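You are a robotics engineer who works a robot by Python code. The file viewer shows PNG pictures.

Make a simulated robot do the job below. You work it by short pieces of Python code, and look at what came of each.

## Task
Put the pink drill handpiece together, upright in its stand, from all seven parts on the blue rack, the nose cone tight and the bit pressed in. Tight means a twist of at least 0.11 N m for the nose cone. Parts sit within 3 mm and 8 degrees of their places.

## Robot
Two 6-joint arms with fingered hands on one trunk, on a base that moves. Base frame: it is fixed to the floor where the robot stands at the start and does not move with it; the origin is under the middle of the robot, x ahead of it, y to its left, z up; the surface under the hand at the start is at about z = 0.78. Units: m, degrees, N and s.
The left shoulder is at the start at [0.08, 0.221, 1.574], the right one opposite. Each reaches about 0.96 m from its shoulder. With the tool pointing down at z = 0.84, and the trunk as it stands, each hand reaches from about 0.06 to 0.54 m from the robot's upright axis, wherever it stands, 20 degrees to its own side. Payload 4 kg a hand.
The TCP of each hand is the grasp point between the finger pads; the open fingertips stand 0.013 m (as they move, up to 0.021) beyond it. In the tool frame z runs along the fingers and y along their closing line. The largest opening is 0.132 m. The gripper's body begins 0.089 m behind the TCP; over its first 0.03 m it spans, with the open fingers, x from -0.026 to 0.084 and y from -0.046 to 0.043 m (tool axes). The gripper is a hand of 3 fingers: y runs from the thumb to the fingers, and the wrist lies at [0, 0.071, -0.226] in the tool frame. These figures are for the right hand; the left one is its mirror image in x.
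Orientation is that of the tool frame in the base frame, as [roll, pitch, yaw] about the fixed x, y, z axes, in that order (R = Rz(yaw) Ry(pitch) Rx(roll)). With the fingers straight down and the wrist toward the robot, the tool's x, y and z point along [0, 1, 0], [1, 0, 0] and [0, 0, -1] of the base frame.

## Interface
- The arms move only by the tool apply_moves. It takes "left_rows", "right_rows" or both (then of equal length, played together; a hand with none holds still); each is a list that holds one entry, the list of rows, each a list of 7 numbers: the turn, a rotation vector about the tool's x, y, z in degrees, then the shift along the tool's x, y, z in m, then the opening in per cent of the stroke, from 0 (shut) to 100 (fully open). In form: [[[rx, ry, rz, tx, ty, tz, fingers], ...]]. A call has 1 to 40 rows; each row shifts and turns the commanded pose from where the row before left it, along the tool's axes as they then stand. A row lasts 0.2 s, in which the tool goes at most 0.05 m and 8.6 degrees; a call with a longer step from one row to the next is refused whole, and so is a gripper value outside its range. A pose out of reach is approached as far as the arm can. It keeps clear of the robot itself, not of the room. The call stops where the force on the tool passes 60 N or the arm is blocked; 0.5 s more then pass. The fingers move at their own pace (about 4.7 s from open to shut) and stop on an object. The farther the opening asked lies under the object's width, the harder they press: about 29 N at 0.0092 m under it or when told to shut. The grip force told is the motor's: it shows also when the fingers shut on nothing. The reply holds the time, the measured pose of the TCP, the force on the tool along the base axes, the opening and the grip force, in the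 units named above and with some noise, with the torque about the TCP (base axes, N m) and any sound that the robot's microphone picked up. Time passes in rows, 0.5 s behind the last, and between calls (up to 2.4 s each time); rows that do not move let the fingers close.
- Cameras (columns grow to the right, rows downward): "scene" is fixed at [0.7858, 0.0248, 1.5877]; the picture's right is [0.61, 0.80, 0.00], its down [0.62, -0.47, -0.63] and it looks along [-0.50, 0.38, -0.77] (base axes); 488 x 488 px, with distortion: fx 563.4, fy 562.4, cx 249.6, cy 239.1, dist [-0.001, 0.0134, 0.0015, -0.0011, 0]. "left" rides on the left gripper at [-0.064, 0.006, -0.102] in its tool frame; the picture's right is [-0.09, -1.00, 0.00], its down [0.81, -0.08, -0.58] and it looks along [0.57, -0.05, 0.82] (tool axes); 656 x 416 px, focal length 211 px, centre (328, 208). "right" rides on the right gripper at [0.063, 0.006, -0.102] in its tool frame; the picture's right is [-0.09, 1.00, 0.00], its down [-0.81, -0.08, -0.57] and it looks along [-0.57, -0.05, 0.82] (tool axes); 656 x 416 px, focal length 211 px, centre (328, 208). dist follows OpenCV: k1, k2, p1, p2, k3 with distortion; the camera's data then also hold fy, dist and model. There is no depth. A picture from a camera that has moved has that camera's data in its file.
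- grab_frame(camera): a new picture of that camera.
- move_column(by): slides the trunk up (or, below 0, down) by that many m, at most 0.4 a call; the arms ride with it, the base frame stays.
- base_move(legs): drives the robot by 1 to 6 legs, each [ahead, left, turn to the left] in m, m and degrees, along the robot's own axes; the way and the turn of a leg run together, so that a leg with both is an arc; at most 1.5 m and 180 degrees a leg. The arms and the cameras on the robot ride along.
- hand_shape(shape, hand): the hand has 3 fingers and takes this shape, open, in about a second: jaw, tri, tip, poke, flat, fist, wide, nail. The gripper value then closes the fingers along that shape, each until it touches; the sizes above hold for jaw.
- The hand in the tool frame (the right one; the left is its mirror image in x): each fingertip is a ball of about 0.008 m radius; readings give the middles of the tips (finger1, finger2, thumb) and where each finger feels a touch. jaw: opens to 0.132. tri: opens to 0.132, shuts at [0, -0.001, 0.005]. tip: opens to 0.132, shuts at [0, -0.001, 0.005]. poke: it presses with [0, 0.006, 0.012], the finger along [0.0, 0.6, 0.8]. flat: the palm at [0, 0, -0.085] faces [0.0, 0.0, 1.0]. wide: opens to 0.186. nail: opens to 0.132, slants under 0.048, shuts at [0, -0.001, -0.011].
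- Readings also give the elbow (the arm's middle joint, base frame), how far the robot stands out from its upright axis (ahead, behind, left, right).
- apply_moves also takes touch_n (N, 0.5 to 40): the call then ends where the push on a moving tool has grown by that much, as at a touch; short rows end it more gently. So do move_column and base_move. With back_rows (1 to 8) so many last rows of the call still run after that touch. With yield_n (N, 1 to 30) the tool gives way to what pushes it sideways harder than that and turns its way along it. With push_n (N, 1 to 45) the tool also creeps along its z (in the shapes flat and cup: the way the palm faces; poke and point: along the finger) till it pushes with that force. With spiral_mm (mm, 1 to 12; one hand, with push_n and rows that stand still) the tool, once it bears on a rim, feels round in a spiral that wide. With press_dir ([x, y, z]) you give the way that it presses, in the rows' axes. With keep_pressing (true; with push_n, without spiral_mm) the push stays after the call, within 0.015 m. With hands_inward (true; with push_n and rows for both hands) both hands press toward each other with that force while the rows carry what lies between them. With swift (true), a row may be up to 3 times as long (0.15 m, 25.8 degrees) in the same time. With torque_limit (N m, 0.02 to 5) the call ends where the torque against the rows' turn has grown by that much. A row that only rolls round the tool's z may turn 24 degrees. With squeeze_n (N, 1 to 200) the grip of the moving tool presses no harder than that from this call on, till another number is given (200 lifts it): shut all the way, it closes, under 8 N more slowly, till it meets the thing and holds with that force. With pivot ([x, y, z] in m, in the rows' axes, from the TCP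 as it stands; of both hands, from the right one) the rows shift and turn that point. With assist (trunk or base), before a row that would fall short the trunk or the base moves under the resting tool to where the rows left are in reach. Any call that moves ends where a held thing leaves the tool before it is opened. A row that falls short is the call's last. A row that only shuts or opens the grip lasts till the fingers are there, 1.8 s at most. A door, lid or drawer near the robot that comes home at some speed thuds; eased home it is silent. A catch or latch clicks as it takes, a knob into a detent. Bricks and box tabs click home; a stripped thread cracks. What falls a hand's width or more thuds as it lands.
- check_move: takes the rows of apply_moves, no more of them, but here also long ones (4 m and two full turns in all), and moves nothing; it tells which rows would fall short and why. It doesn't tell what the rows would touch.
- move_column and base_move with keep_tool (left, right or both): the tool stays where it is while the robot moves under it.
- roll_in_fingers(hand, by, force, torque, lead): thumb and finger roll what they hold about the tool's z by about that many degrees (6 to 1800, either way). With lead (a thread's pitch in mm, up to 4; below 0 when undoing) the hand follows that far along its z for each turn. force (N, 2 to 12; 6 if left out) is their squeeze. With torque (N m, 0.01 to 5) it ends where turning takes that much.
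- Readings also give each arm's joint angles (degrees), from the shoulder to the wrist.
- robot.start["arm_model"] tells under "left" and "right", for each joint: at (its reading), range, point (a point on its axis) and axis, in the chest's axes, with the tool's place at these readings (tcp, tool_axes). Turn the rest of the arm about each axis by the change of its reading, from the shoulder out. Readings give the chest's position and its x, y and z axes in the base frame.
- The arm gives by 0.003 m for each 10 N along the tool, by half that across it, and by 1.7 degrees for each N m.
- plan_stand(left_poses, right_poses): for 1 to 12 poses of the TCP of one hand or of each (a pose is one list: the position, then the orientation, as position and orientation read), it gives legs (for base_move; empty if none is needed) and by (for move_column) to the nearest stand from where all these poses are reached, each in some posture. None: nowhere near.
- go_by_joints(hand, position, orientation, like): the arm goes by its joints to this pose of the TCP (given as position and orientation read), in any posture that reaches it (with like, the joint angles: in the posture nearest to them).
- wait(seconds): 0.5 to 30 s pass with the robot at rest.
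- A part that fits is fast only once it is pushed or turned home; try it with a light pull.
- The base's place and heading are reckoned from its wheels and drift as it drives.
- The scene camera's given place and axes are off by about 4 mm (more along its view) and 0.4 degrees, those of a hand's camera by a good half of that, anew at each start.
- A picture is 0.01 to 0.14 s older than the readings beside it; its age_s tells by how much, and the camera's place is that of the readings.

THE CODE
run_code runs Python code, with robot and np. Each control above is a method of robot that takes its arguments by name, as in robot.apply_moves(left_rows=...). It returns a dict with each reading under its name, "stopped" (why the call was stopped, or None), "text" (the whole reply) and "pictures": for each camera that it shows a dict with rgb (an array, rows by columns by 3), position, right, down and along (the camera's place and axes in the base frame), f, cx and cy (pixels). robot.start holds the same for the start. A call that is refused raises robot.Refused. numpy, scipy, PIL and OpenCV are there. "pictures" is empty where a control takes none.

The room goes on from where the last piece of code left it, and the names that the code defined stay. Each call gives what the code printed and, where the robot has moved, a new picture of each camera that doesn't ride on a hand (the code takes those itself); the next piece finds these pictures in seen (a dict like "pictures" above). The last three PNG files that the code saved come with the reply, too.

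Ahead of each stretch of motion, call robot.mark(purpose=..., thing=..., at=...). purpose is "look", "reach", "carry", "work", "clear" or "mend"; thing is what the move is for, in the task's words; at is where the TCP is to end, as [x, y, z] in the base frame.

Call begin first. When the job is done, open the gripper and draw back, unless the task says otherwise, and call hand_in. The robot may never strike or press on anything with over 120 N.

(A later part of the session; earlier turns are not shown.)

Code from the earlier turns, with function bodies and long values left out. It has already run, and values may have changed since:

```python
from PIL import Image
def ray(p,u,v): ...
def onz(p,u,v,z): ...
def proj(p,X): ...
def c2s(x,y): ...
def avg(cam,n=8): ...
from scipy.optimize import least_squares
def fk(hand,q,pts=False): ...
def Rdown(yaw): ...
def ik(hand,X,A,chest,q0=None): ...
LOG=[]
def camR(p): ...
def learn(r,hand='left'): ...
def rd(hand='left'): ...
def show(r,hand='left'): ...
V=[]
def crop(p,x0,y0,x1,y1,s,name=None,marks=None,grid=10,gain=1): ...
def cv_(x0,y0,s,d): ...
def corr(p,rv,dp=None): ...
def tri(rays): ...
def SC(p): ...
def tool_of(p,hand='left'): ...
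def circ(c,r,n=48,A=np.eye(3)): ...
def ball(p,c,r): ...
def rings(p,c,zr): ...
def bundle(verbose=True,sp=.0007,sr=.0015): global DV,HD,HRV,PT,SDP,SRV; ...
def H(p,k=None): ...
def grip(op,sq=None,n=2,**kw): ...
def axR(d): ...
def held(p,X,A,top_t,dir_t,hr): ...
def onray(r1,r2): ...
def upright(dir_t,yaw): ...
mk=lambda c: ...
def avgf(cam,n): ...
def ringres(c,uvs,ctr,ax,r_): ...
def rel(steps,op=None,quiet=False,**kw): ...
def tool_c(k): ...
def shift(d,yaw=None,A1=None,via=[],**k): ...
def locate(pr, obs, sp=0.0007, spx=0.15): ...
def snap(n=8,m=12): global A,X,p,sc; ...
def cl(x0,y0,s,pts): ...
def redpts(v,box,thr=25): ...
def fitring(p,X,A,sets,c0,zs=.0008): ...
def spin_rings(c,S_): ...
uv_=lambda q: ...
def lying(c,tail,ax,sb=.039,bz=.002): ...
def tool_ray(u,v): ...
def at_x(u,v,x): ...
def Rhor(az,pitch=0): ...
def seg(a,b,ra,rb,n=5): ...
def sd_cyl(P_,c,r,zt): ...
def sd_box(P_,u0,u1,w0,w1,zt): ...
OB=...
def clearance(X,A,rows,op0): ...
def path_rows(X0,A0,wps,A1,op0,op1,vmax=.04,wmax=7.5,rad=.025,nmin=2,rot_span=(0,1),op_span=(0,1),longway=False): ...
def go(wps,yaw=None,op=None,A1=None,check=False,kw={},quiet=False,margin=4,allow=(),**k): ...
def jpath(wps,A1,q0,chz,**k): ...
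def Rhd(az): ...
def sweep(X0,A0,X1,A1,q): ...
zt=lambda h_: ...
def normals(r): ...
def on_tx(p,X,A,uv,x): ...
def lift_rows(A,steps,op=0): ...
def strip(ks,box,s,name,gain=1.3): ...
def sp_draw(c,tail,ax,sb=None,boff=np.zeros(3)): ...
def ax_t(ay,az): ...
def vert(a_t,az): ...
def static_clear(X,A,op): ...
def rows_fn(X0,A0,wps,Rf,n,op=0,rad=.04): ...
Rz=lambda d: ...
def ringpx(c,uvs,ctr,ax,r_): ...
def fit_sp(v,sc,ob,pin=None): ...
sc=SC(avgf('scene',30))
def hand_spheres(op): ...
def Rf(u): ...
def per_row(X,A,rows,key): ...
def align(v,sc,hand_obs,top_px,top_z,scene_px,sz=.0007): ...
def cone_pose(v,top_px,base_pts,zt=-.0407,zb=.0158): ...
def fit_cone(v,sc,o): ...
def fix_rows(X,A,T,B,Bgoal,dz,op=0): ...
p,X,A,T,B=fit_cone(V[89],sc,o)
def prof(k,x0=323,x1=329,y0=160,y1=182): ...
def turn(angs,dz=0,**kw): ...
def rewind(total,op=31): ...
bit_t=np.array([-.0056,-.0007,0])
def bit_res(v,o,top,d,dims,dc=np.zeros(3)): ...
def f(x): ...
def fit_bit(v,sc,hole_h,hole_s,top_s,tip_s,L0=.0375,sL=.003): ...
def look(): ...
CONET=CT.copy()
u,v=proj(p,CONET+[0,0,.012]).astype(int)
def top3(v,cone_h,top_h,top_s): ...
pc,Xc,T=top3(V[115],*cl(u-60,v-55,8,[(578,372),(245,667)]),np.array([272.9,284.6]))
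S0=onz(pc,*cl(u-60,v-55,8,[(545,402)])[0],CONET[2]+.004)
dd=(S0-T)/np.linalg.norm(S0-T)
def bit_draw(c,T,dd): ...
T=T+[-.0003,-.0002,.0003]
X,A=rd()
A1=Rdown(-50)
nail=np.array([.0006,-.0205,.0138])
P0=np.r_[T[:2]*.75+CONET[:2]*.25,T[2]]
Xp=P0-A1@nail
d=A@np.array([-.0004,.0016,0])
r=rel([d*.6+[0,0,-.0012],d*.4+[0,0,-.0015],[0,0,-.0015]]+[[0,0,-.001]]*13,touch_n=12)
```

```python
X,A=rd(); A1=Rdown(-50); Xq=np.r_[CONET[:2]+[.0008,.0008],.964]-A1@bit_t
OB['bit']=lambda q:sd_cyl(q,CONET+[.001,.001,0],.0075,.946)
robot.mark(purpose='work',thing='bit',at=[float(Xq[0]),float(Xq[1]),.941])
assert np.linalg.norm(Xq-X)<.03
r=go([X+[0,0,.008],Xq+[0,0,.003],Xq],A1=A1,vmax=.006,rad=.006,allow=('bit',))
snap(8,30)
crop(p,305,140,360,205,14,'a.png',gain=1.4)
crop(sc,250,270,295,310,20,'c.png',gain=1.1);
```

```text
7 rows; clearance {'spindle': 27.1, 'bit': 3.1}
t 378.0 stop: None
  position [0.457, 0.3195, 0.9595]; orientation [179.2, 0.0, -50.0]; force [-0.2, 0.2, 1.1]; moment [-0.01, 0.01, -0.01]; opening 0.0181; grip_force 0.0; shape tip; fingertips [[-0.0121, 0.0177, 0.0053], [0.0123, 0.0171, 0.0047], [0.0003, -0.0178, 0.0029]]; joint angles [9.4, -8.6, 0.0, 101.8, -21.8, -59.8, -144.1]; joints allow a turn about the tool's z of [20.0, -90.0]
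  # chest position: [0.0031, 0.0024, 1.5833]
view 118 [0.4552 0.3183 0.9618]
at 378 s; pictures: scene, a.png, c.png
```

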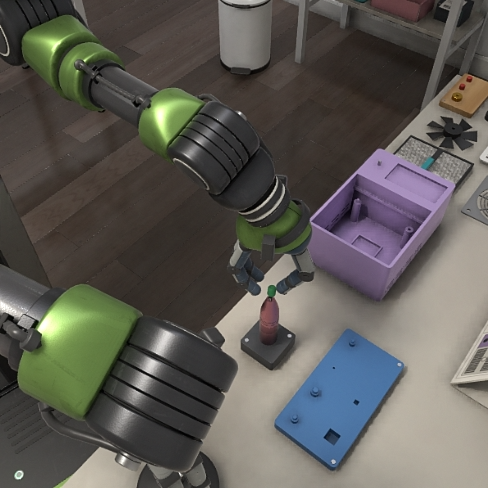

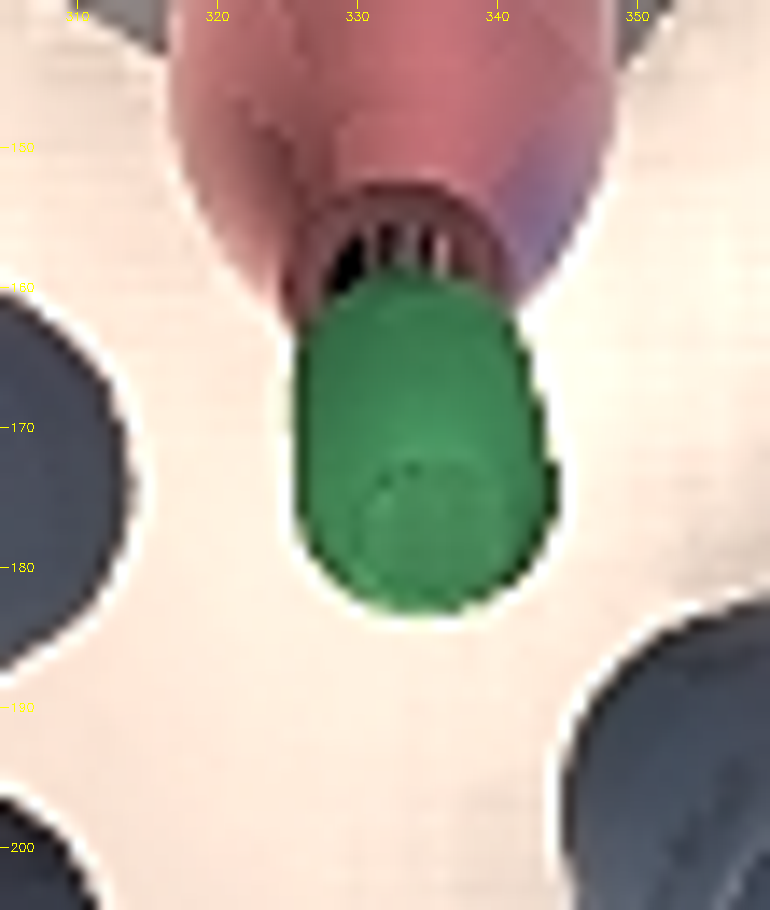

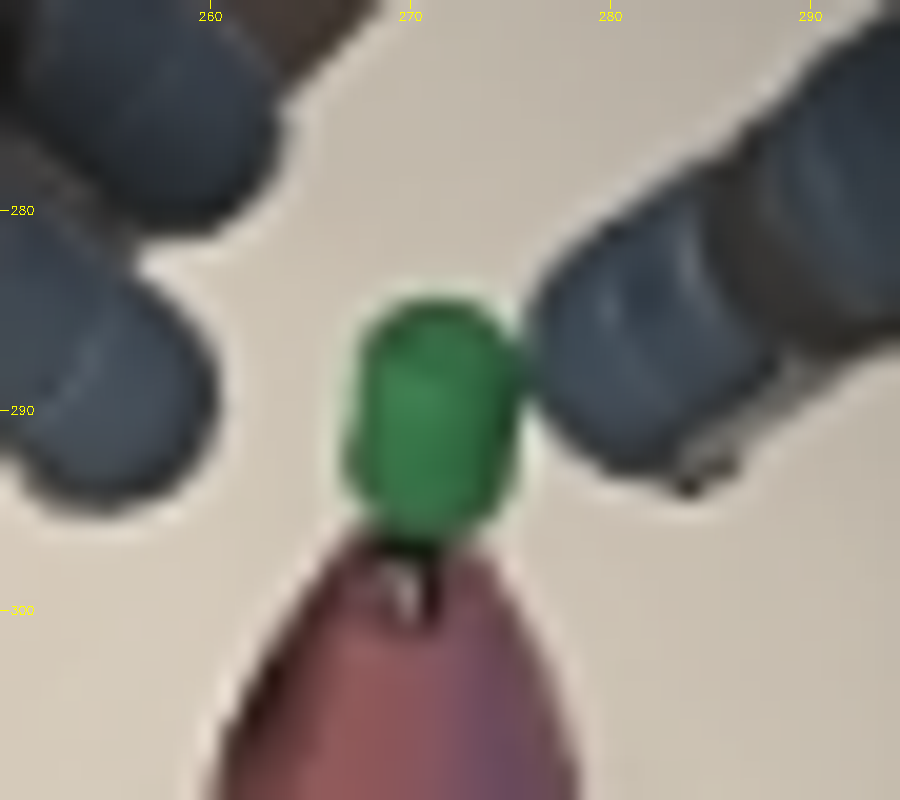

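```python
pc,Xc,T=top3(V[118],*cl(305,140,14,[(398,288),(434,530)]),cl(250,270,20,[(440,343)])[0])
T_home=T.copy()
Xg=np.r_[T[:2],T[2]-.0045]-A@bit_t; d=Xg-Xc; print(d*1000); assert np.linalg.norm(d[:2])<.004 and -.024<d[2]<-.015
h=np.r_[d[:2],0]; z=np.array([0,0,d[2]])
r=rel([h*.6+z*.12,h*.4+z*.28,z*.3,z*.2,z*.1],quiet=True)
r=grip(0,3,3); normals(r)
snap(8,20); a0=crop(p,305,150,360,205,12,gain=1.4); b0=crop(sc,253,275,286,308,20,gain=1.2)
assert r['left_touch'][0] and r['left_touch'][2]
r=rel([[0,0,.0006]]*6,touch_n=1.8); normals(r)
snap(8,20); a1=crop(p,305,150,360,205,12,gain=1.4); b1=crop(sc,253,275,286,308,20,gain=1.2)
Image.fromarray(np.hstack([a0,a1])).save('a.png');Image.fromarray(np.hstack([b0,b1])).save('b.png')
```

```text
top-cone [ 0.3689  1.2978 28.7361] [-0.1 -0.2 -0.   0.5 -0.  -0.5  0.   1.1  0.1]
[  1.8871   1.371  -20.6189]
t 380.9 stop: None
  position [0.459, 0.3203, 0.9409]; orientation [179.3, 0.0, -50.1]; force [0.9, 0.6, 1.3]; mean force [0.27, 0.4, 0.37]; moment [0.02, -0.02, 0.0]; opening 0.0007; grip_force 3.0; shape tip; fingertips [[-0.0118, 0.0119, 0.0064], [0.0114, 0.0059, 0.0038], [0.0003, -0.0102, 0.0053]]; touch [[-0.0088, 0.0071, 0.0058], None, [-0.003, -0.0028, 0.0051]]; joint angles [9.8, -8.0, 0.0, 98.1, -22.4, -56.6, -143.0]; joints allow a turn about the tool's z of [20.0, -100.0]
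  # chest position: [0.0033, 0.0025, 1.5833]
    [-11.8  11.9   6.4] [ 3.  -4.8 -0.6] wedge -7.0
    [11.4  5.9  3.8] None
    [  0.3 -10.2   5.3] [-3.3  7.4 -0.2] wedge -2.0
view 119 [0.4587 0.3198 0.9421]
t 382.4 stop: None
  position [0.4575, 0.32, 0.9417]; orientation [179.2, 0.0, -50.1]; force [0.2, 1.5, -1.1]; moment [0.0, -0.03, -0.01]; opening 0.0004; grip_force 3.2; shape tip; fingertips [[-0.0118, 0.0119, 0.0064], [0.0114, 0.0059, 0.0038], [0.0003, -0.0102, 0.0053]]; touch [[-0.0075, 0.0069, 0.0065], None, [-0.0031, -0.0044, 0.0048]]; joint angles [9.7, -8.1, 0.0, 98.5, -22.4, -56.9, -143.1]; joints allow a turn about the tool's z of [20.0, -100.0]
  # chest position: [0.0034, 0.0025, 1.5833]
    [-11.8  11.9   6.4] [ 4.3 -5.   0.1] wedge 1.0
    [11.4  5.9  3.8] None
    [  0.3 -10.2   5.3] [-3.4  5.8 -0.5] wedge -5.0
view 120 [0.4587 0.3202 0.9442]
at 382 s; pictures: scene, a.png, b.png
```

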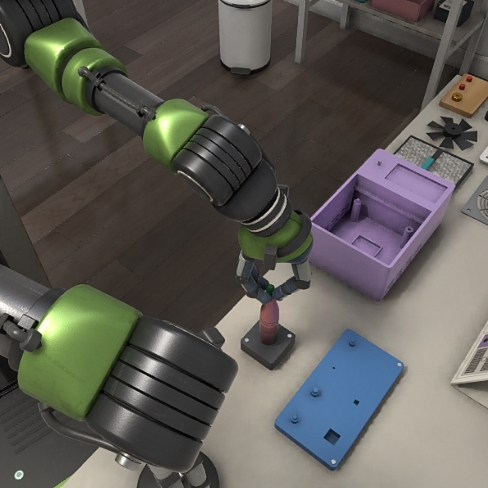

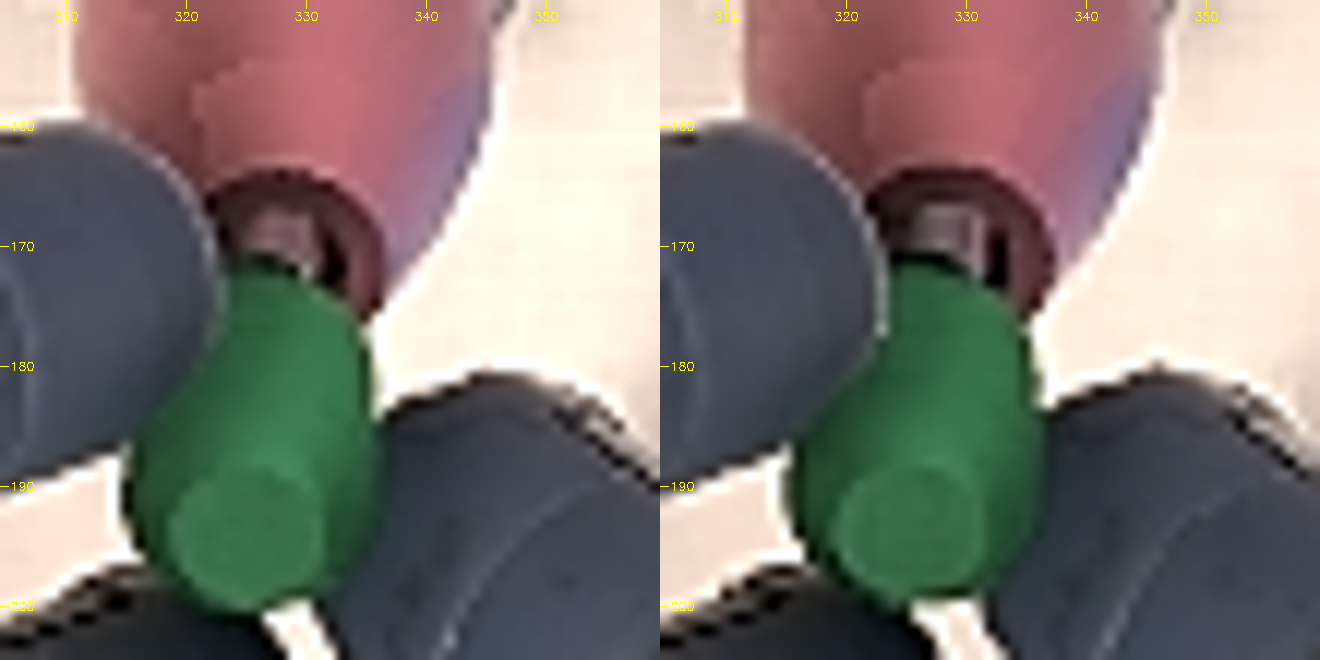

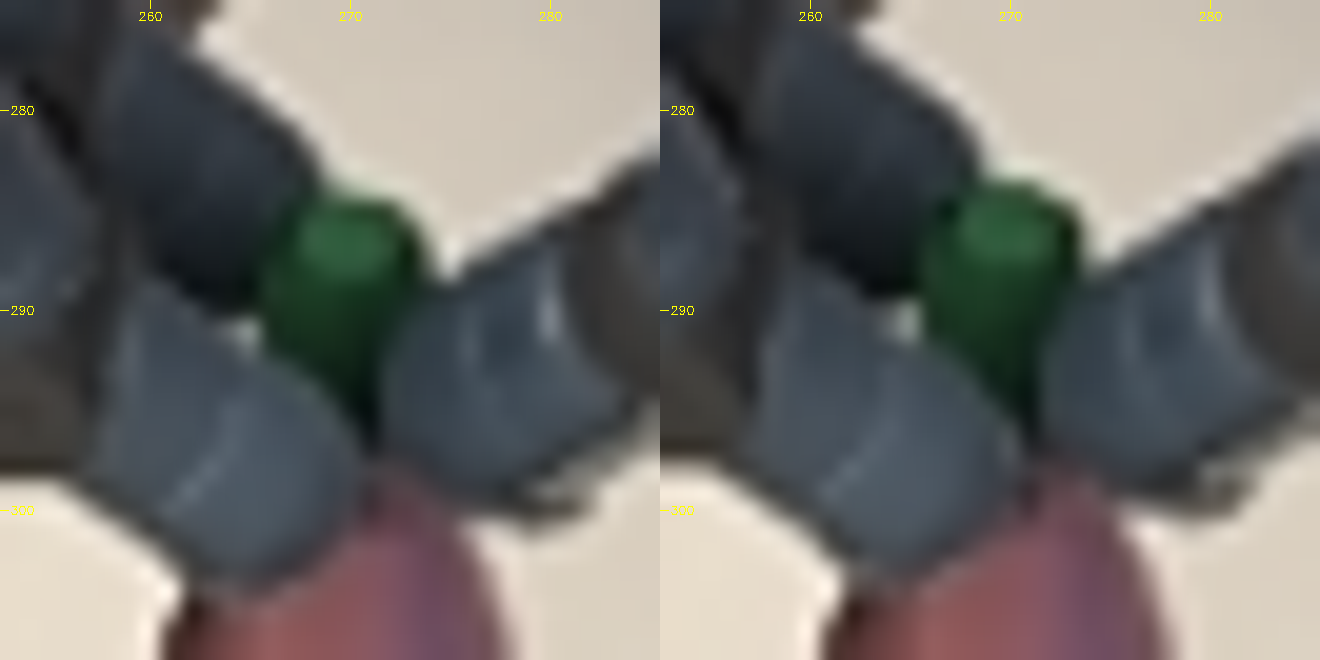

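```python
r=rel([[0,0,.0006]]*4+[[0,0,0]]*3,touch_n=2); normals(r)
snap(8,20); a2=crop(p,305,150,360,205,12,gain=1.4); b2=crop(sc,253,275,286,308,20,gain=1.2)
Image.fromarray(np.hstack([a0,a2])).save('a.png');Image.fromarray(np.hstack([b0,b2])).save('b.png')
```

```text
t 384.0 stop: stopped in row 5 (left hand): the force on the tool changed by as much as was asked; the commanded pose now lies on the row's line, as far along as the tool got
  position [0.4575, 0.3213, 0.9447]; orientation [179.3, 0.0, -50.1]; force [-0.5, 0.9, -1.7]; moment [0.04, 0.01, 0.0]; opening 0.0004; grip_force 2.8; shape tip; fingertips [[-0.0118, 0.0119, 0.0064], [0.0114, 0.0059, 0.0038], [0.0003, -0.0102, 0.0053]]; touch [[-0.0088, 0.007, 0.0057], None, [-0.0022, -0.0038, 0.0054]]; joint angles [9.7, -8.2, 0.0, 98.8, -22.3, -57.1, -143.1]; joints allow a turn about the tool's z of [20.0, -100.0]
  # chest position: [0.0034, 0.0027, 1.5833]
  # stopped in row 5 (left hand): the force on the tool changed by as much as was asked; the commanded pose now lies on the row's line, as far along as the tool got
    [-11.8  11.9   6.4] [ 3.  -4.9 -0.7] wedge -8.0
    [11.4  5.9  3.8] None
    [  0.3 -10.2   5.3] [-2.5  6.4  0.1] wedge 1.0
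view 121 [0.4573 0.3197 0.9438]
at 384 s; pictures: scene, a.png, b.png
```

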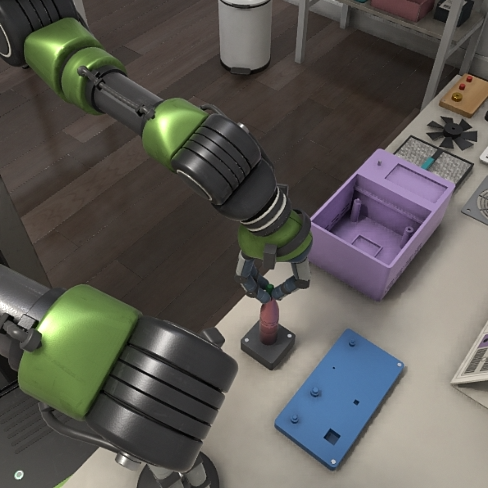

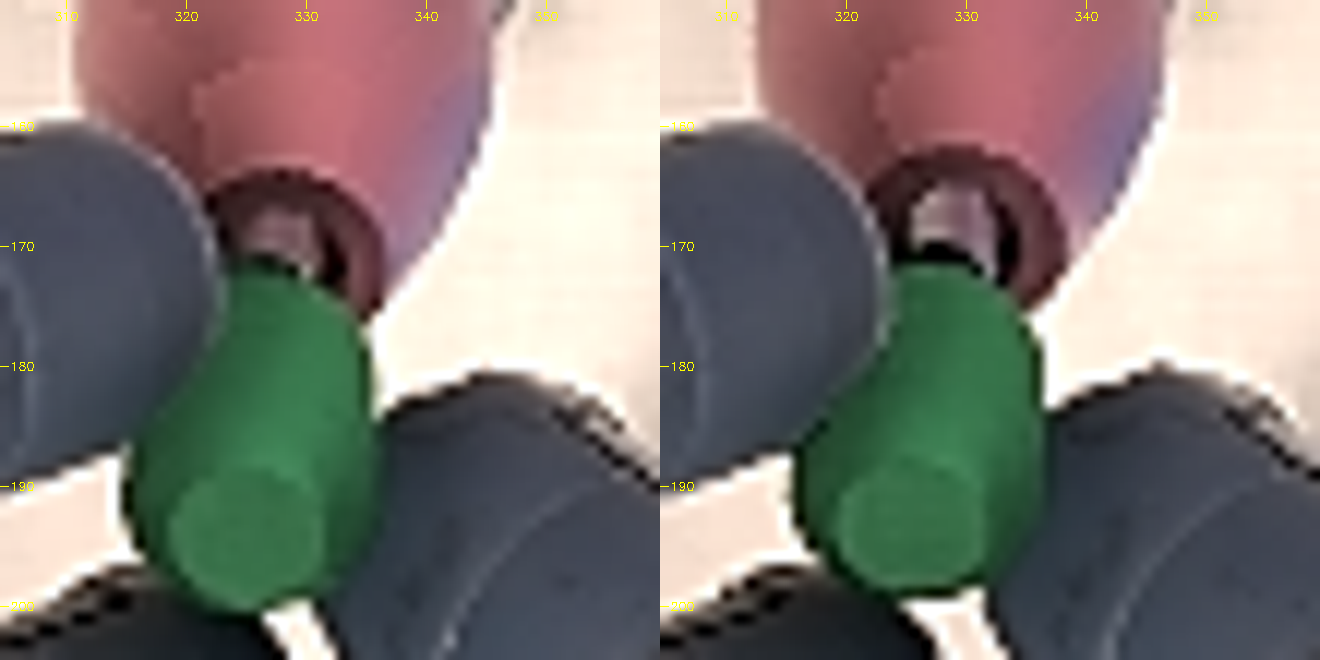

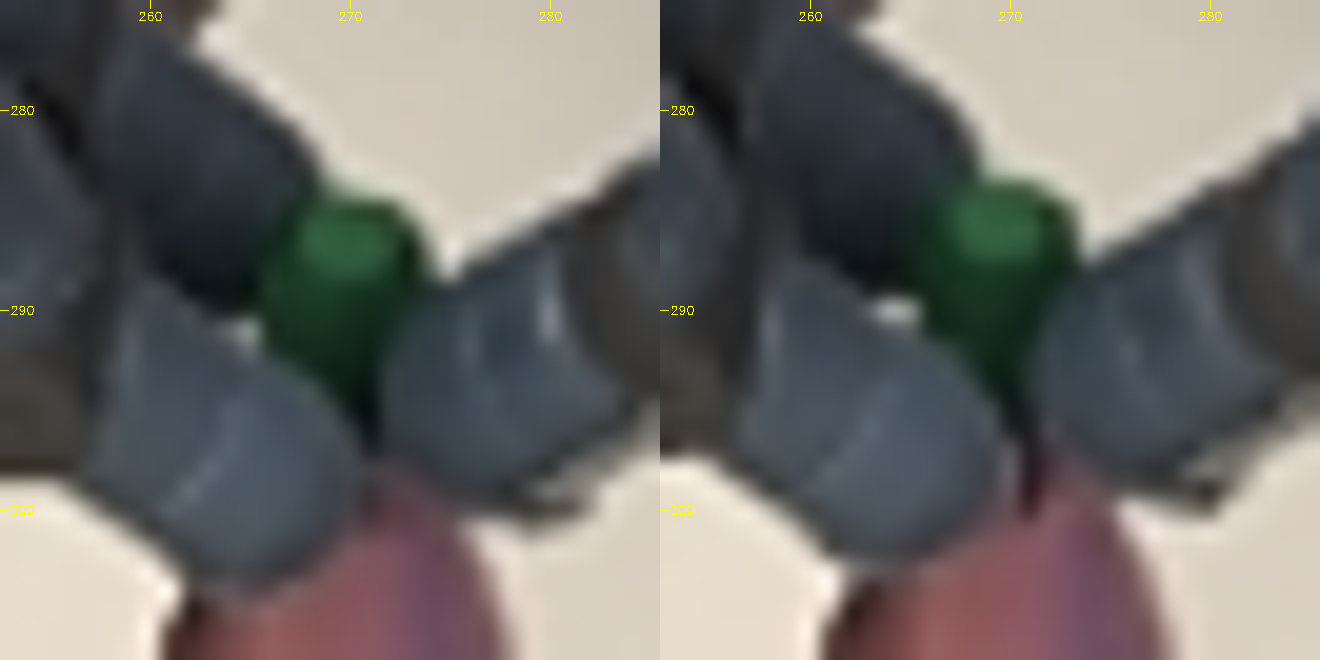

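```python
r=rd()
print(r if not isinstance(r,dict) else {k:v for k,v in r.items() if k not in('pictures','text')})
```

```text
(array([0.4573, 0.3197, 0.9438]), array([[ 0.643 , -0.7658, -0.0061],
       [-0.7659, -0.6429, -0.0103],
       [ 0.004 ,  0.0113, -0.9999]]))
at 384 s; pictures: none, as the robot has not moved
```

```python
for r in LOG[-5:]: show(r)
robot.mark(purpose='clear',thing='bit',at=[0.4573,0.3197,0.941])
r=rel([[0,0,-.0007]]*4+[[0,0,0]]*2)
print(r['text'])
```

```text
t 378.0 stop: None
  position [0.457, 0.3195, 0.9595]; orientation [179.2, 0.0, -50.0]; force [-0.2, 0.2, 1.1]; moment [-0.01, 0.01, -0.01]; opening 0.0181; grip_force 0.0; shape tip; fingertips [[-0.0121, 0.0177, 0.0053], [0.0123, 0.0171, 0.0047], [0.0003, -0.0178, 0.0029]]; joint angles [9.4, -8.6, 0.0, 101.8, -21.8, -59.8, -144.1]; joints allow a turn about the tool's z of [20.0, -90.0]
  # chest position: [0.0031, 0.0024, 1.5833]
t 379.4 stop: None
  position [0.4589, 0.3201, 0.9406]; orientation [179.2, 0.0, -50.1]; force [-0.3, -0.3, -0.3]; moment [-0.02, 0.0, -0.04]; opening 0.0181; grip_force 0.1; shape tip; fingertips [[-0.0121, 0.0177, 0.0053], [0.0123, 0.0171, 0.0047], [0.0003, -0.0178, 0.0029]]; joint angles [9.8, -8.0, 0.0, 98.0, -22.4, -56.6, -143.0]; joints allow a turn about the tool's z of [20.0, -100.0]
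  # chest position: [0.0032, 0.0025, 1.5833]
t 380.9 stop: None
  position [0.459, 0.3203, 0.9409]; orientation [179.3, 0.0, -50.1]; force [0.9, 0.6, 1.3]; mean force [0.27, 0.4, 0.37]; moment [0.02, -0.02, 0.0]; opening 0.0007; grip_force 3.0; shape tip; fingertips [[-0.0118, 0.0119, 0.0064], [0.0114, 0.0059, 0.0038], [0.0003, -0.0102, 0.0053]]; touch [[-0.0088, 0.0071, 0.0058], None, [-0.003, -0.0028, 0.0051]]; joint angles [9.8, -8.0, 0.0, 98.1, -22.4, -56.6, -143.0]; joints allow a turn about the tool's z of [20.0, -100.0]
  # chest position: [0.0033, 0.0025, 1.5833]
t 382.4 stop: None
  position [0.4575, 0.32, 0.9417]; orientation [179.2, 0.0, -50.1]; force [0.2, 1.5, -1.1]; moment [0.0, -0.03, -0.01]; opening 0.0004; grip_force 3.2; shape tip; fingertips [[-0.0118, 0.0119, 0.0064], [0.0114, 0.0059, 0.0038], [0.0003, -0.0102, 0.0053]]; touch [[-0.0075, 0.0069, 0.0065], None, [-0.0031, -0.0044, 0.0048]]; joint angles [9.7, -8.1, 0.0, 98.5, -22.4, -56.9, -143.1]; joints allow a turn about the tool's z of [20.0, -100.0]
  # chest position: [0.0034, 0.0025, 1.5833]
t 384.0 stop: stopped in row 5 (left hand): the force on the tool changed by as much as was asked; the commanded pose now lies on the row's line, as far along as the tool got
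  position [0.4575, 0.3213, 0.9447]; orientation [179.3, 0.0, -50.1]; force [-0.5, 0.9, -1.7]; moment [0.04, 0.01, 0.0]; opening 0.0004; grip_force 2.8; shape tip; fingertips [[-0.0118, 0.0119, 0.0064], [0.0114, 0.0059, 0.0038], [0.0003, -0.0102, 0.0053]]; touch [[-0.0088, 0.007, 0.0057], None, [-0.0022, -0.0038, 0.0054]]; joint angles [9.7, -8.2, 0.0, 98.8, -22.3, -57.1, -143.1]; joints allow a turn about the tool's z of [20.0, -100.0]
  # chest position: [0.0034, 0.0027, 1.5833]
  # stopped in row 5 (left hand): the force on the tool changed by as much as was asked; the commanded pose now lies on the row's line, as far along as the tool got
t 385.3 stop: None
  position [0.4578, 0.3217, 0.9415]; orientation [179.2, 0.0, -50.1]; force [0.4, 0.1, -0.1]; mean force [-0.04, -0.05, 0.17]; moment [0.02, -0.03, 0.03]; opening 0.0003; grip_force 3.1; shape tip; fingertips [[-0.0118, 0.0119, 0.0064], [0.0114, 0.0059, 0.0038], [0.0003, -0.0102, 0.0053]]; touch [[-0.0076, 0.0065, 0.0061], None, [-0.0036, -0.0034, 0.0056]]; joint angles [9.8, -8.0, 0.0, 98.2, -22.3, -56.7, -143.1]; joints allow a turn about the tool's z of [20.0, -100.0]
  # chest position: [0.0031, 0.0024, 1.5833]
clock: 385.3
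left_position: [0.4578, 0.3217, 0.9415]
left_orientation: [179.2, 0.0, -50.1]
left_force: [0.4, 0.1, -0.1]
left_mean force: [-0.04, -0.05, 0.17]
left_moment: [0.02, -0.03, 0.03]
left_opening: 0.0003
left_grip_force: 3.1
left_shape: tip
left_fingertips: [[-0.0118, 0.0119, 0.0064], [0.0114, 0.0059, 0.0038], [0.0003, -0.0102, 0.0053]]
left_touch: [[-0.0076, 0.0065, 0.0061], -, [-0.0036, -0.0034, 0.0056]]
left_joint angles: [9.8, -8.0, 0.0, 98.2, -22.3, -56.7, -143.1]
left_elbow: [0.0655, 0.2155, 1.21]
right_position: [0.5635, 0.0779, 1.0274]
right_orientation: [-179.9, 0.1, 90.1]
right_force: [0.7, 0.5, -0.5]
right_mean force: [-0.05, -0.07, 0.28]
right_moment: [-0.04, 0.01, 0.0]
right_opening: 0.132
right_grip_force: 0.1
right_shape: jaw
right_fingertips: [[0.0119, 0.0743, 0.0056], [-0.0118, 0.0744, 0.0055], [0.0004, -0.0749, 0.0039]]
right_joint angles: [-28.4, 45.7, 0.0, 34.8, 19.7, -115.6, 31.3]
right_elbow: [0.3405, -0.0821, 1.3485]
left joints allow a turn about the tool's z of: [20.0, -100.0]
trunk travel left (down, up): [-0.836, 0.004]
robot x, y, heading: [0.0017, 0.0004, -0.1]
stands out: [0.7, 0.29, 0.393, 0.316]
chest position: [0.0031, 0.0024, 1.5833]
chest axes: [[1.0, 0.0, -0.0024], [0.0, 1.0, -0.0009], [0.0024, 0.0009, 1.0]]
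at 385 s; pictures: scene
```

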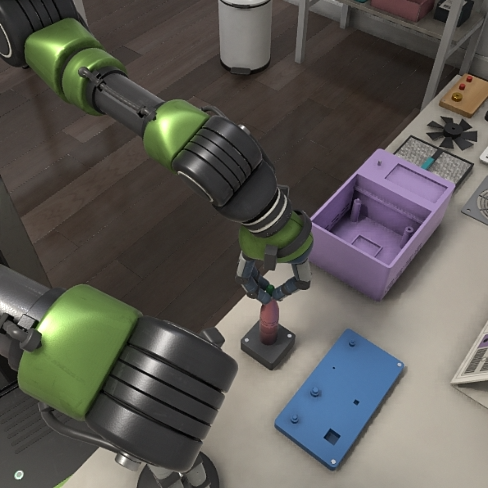

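```python
r=grip(25,None,1)
print(r.get('left_touch'), r['left_opening'])
```

```text
t 386.7 stop: None
  position [0.4572, 0.32, 0.9425]; orientation [179.2, 0.0, -50.1]; force [-0.3, 0.9, -0.1]; mean force [0.18, -0.33, 0.12]; moment [-0.01, 0.01, 0.0]; opening 0.0329; grip_force 0.1; shape tip; fingertips [[-0.0122, 0.025, 0.0051], [0.0121, 0.0244, 0.0049], [-0.0002, -0.0255, 0.0041]]; joint angles [9.7, -8.1, 0.0, 98.2, -22.4, -56.8, -143.0]; joints allow a turn about the tool's z of [20.0, -100.0]
  # chest position: [0.0031, 0.0024, 1.5833]
None 0.0329
at 387 s; pictures: scene
```

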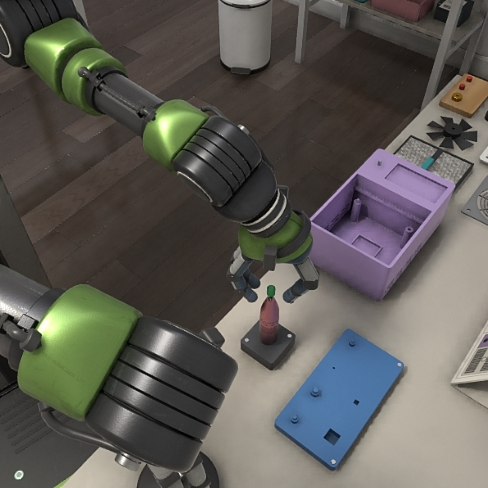

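```python
snap(8,16)
print(T_home, proj(p,T_home), proj(p,CONET), proj(sc,T_home), proj(sc,CONET))
```

```text
view 122 [0.457  0.3197 0.9423]
[0.4539 0.3242 0.9456] [331.352  193.3689] [329.4942 171.3367] [271.8451 286.6937] [270.2344 298.4891]
at 387 s; pictures: none, as the robot has not moved
```

```python
crop(p,290,130,370,220,10,'a.png',gain=1.2)
crop(sc,240,270,305,370,10,'b.png',gain=1.3);
```

```text
at 387 s; pictures: a.png, b.png
```

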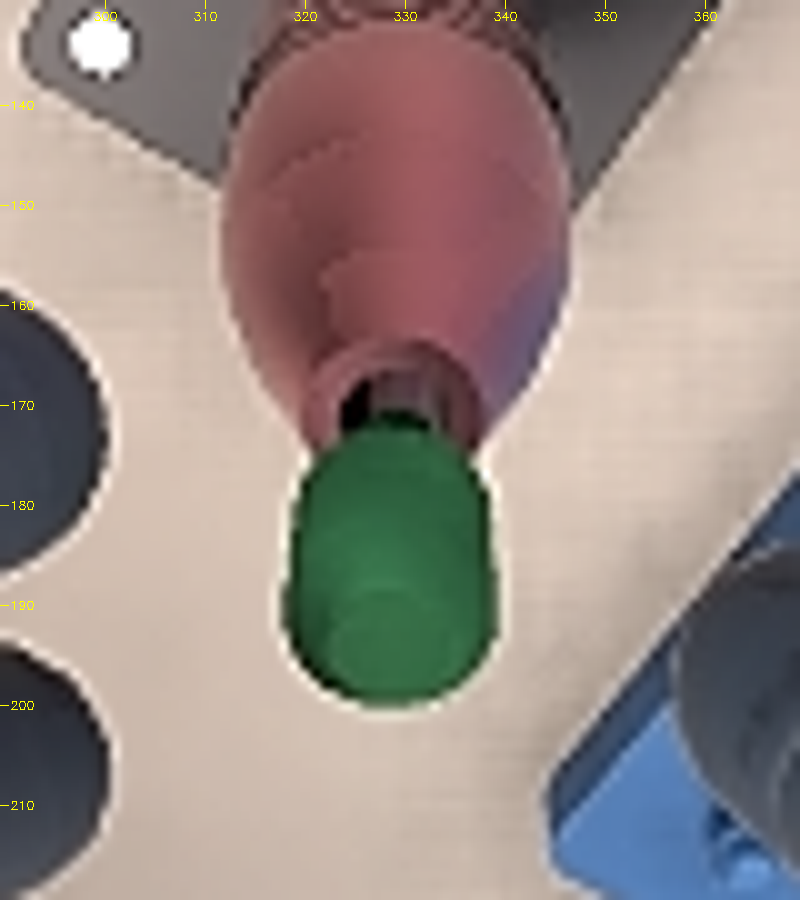

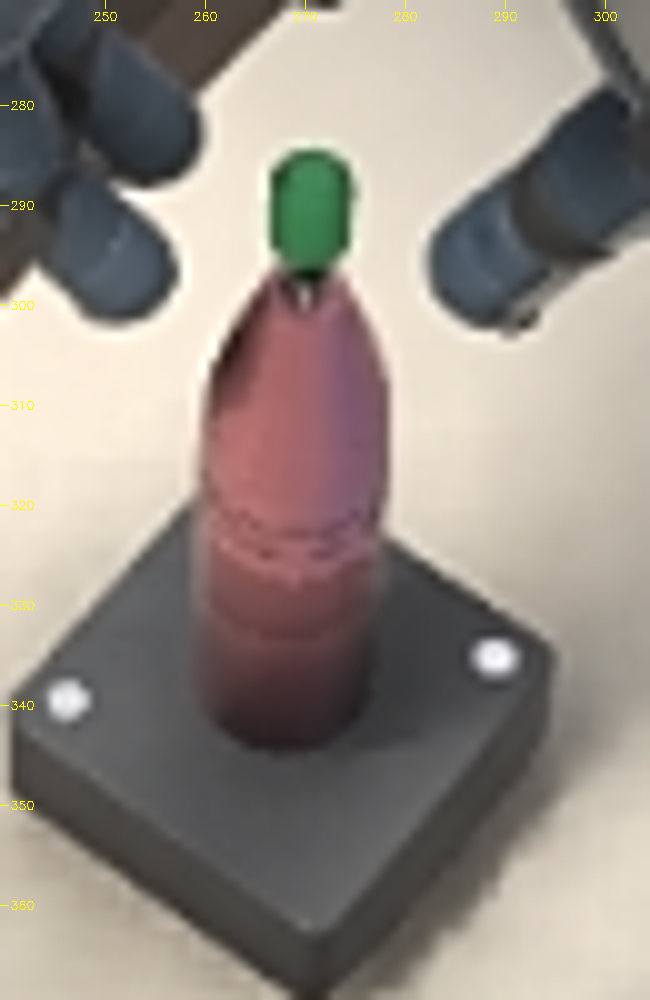

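```python
ch,th=cl(290,130,10,[(394,417),(388,640)])
ts=cl(240,270,10,[(312,172)])[0]
print(ch,th,ts)
c_,X_,T_=top3(V[-1],np.array(ch),np.array(th),np.array(ts)); print(T_-T_home)
```

```text
(328.95, 171.25) (328.35, 193.55) (270.75, 286.75)
top-cone [-0.4107  0.1704 28.6686] [ 0.2  0.2  0.   0.2  0.  -0.1  0.   0.4  0. ]
[-0.0008 -0.0011 -0.0001]
at 387 s; pictures: none, as the robot has not moved
```

```python
X,A=rd()
end=[0.42,0.31,1.06]
robot.mark(purpose='clear',thing='drill handpiece',at=end)
r=go([[X[0],X[1],1.0],end],op=50)
```

```text
6 rows; clearance {'spindle': 21.6, 'bit': 10.3}
t 388.5 stop: None
  position [0.4208, 0.3106, 1.0613]; orientation [179.2, 0.0, -50.1]; force [0.4, -0.1, 0.8]; moment [0.01, 0.02, -0.04]; opening 0.0654; grip_force 0.0; shape tip; fingertips [[-0.0118, 0.0398, 0.0047], [0.0115, 0.0404, 0.0045], [0.0001, -0.0421, 0.0038]]; joint angles [8.8, -12.8, 0.0, 122.4, -19.8, -75.3, -149.7]; joints allow a turn about the tool's z of [10.0, -60.0]
  # chest position: [0.0031, 0.0024, 1.5833]
at 389 s; pictures: scene
```

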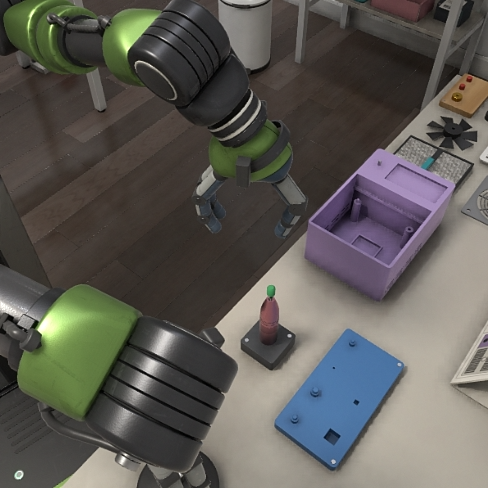

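```python
snap(6,16)
s0=robot.start['pictures']['scene']['rgb']
both=np.hstack([s0,np.clip(sc['rgb'],0,255).astype(np.uint8)])
Image.fromarray(both).resize((both.shape[1]*2,both.shape[0]*2),Image.BICUBIC).save('a.png')
crop(sc,240,270,305,375,9,'b.png',gain=1.3)
Image.fromarray(np.clip(p['rgb'],0,255).astype(np.uint8)).resize((1312,832),Image.BICUBIC).save('c.png')
```

```text
view 123 [0.4208 0.3095 1.0614]
at 389 s; pictures: a.png, b.png, c.png
```

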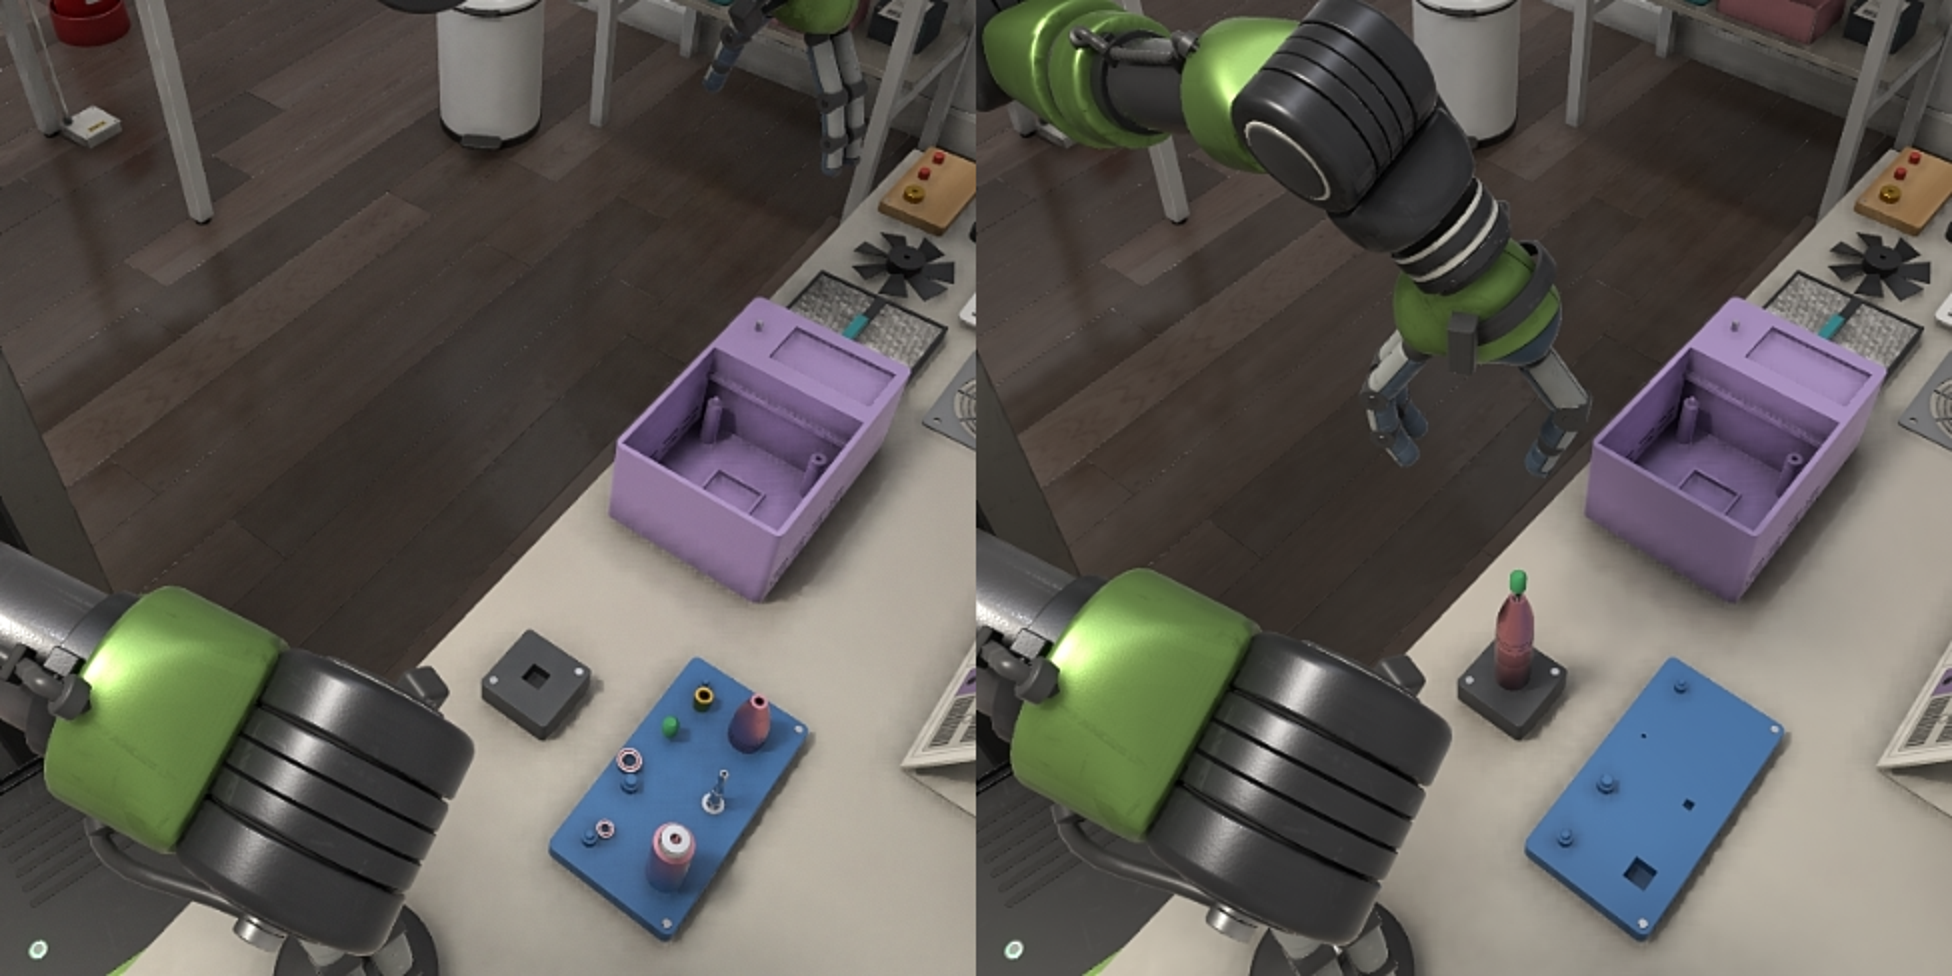

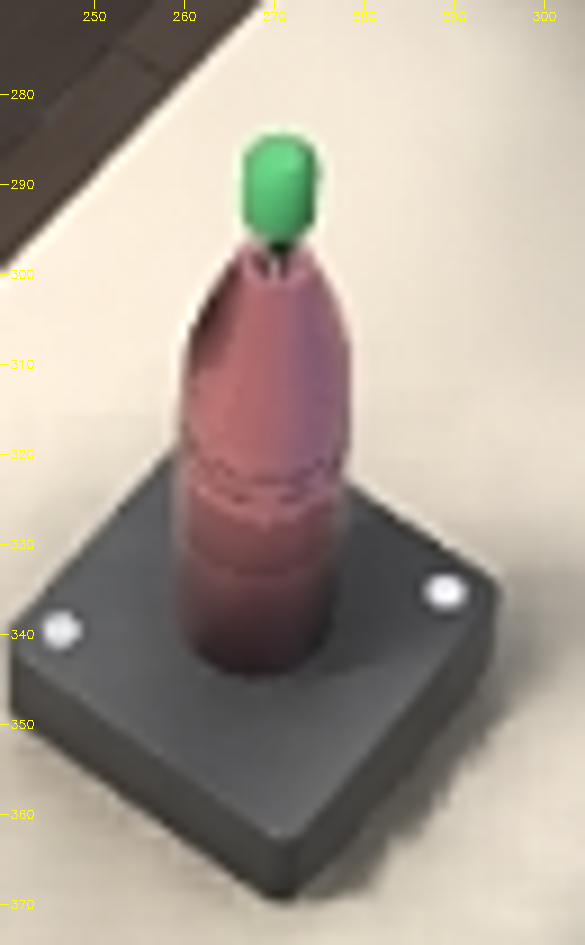

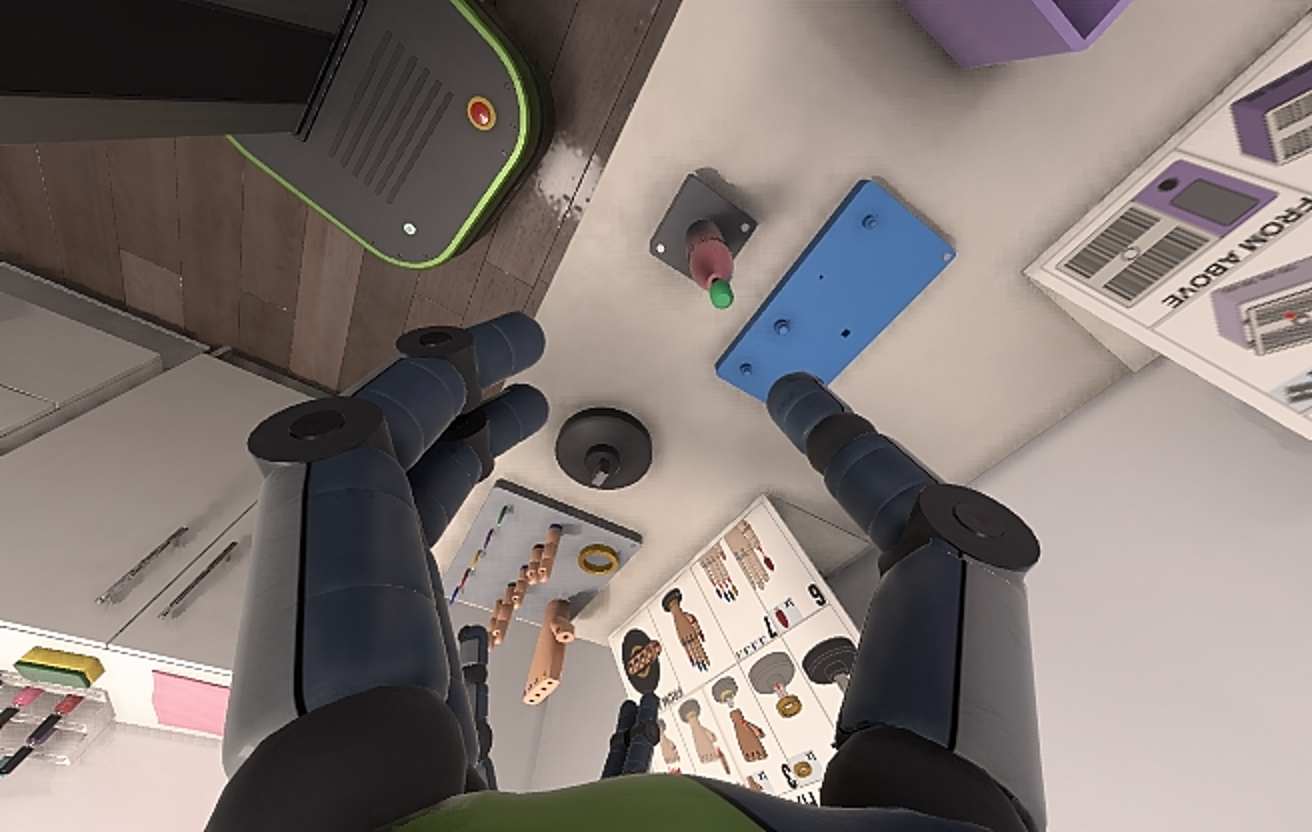

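Request:
hand_in()

```text
Handed in.
```

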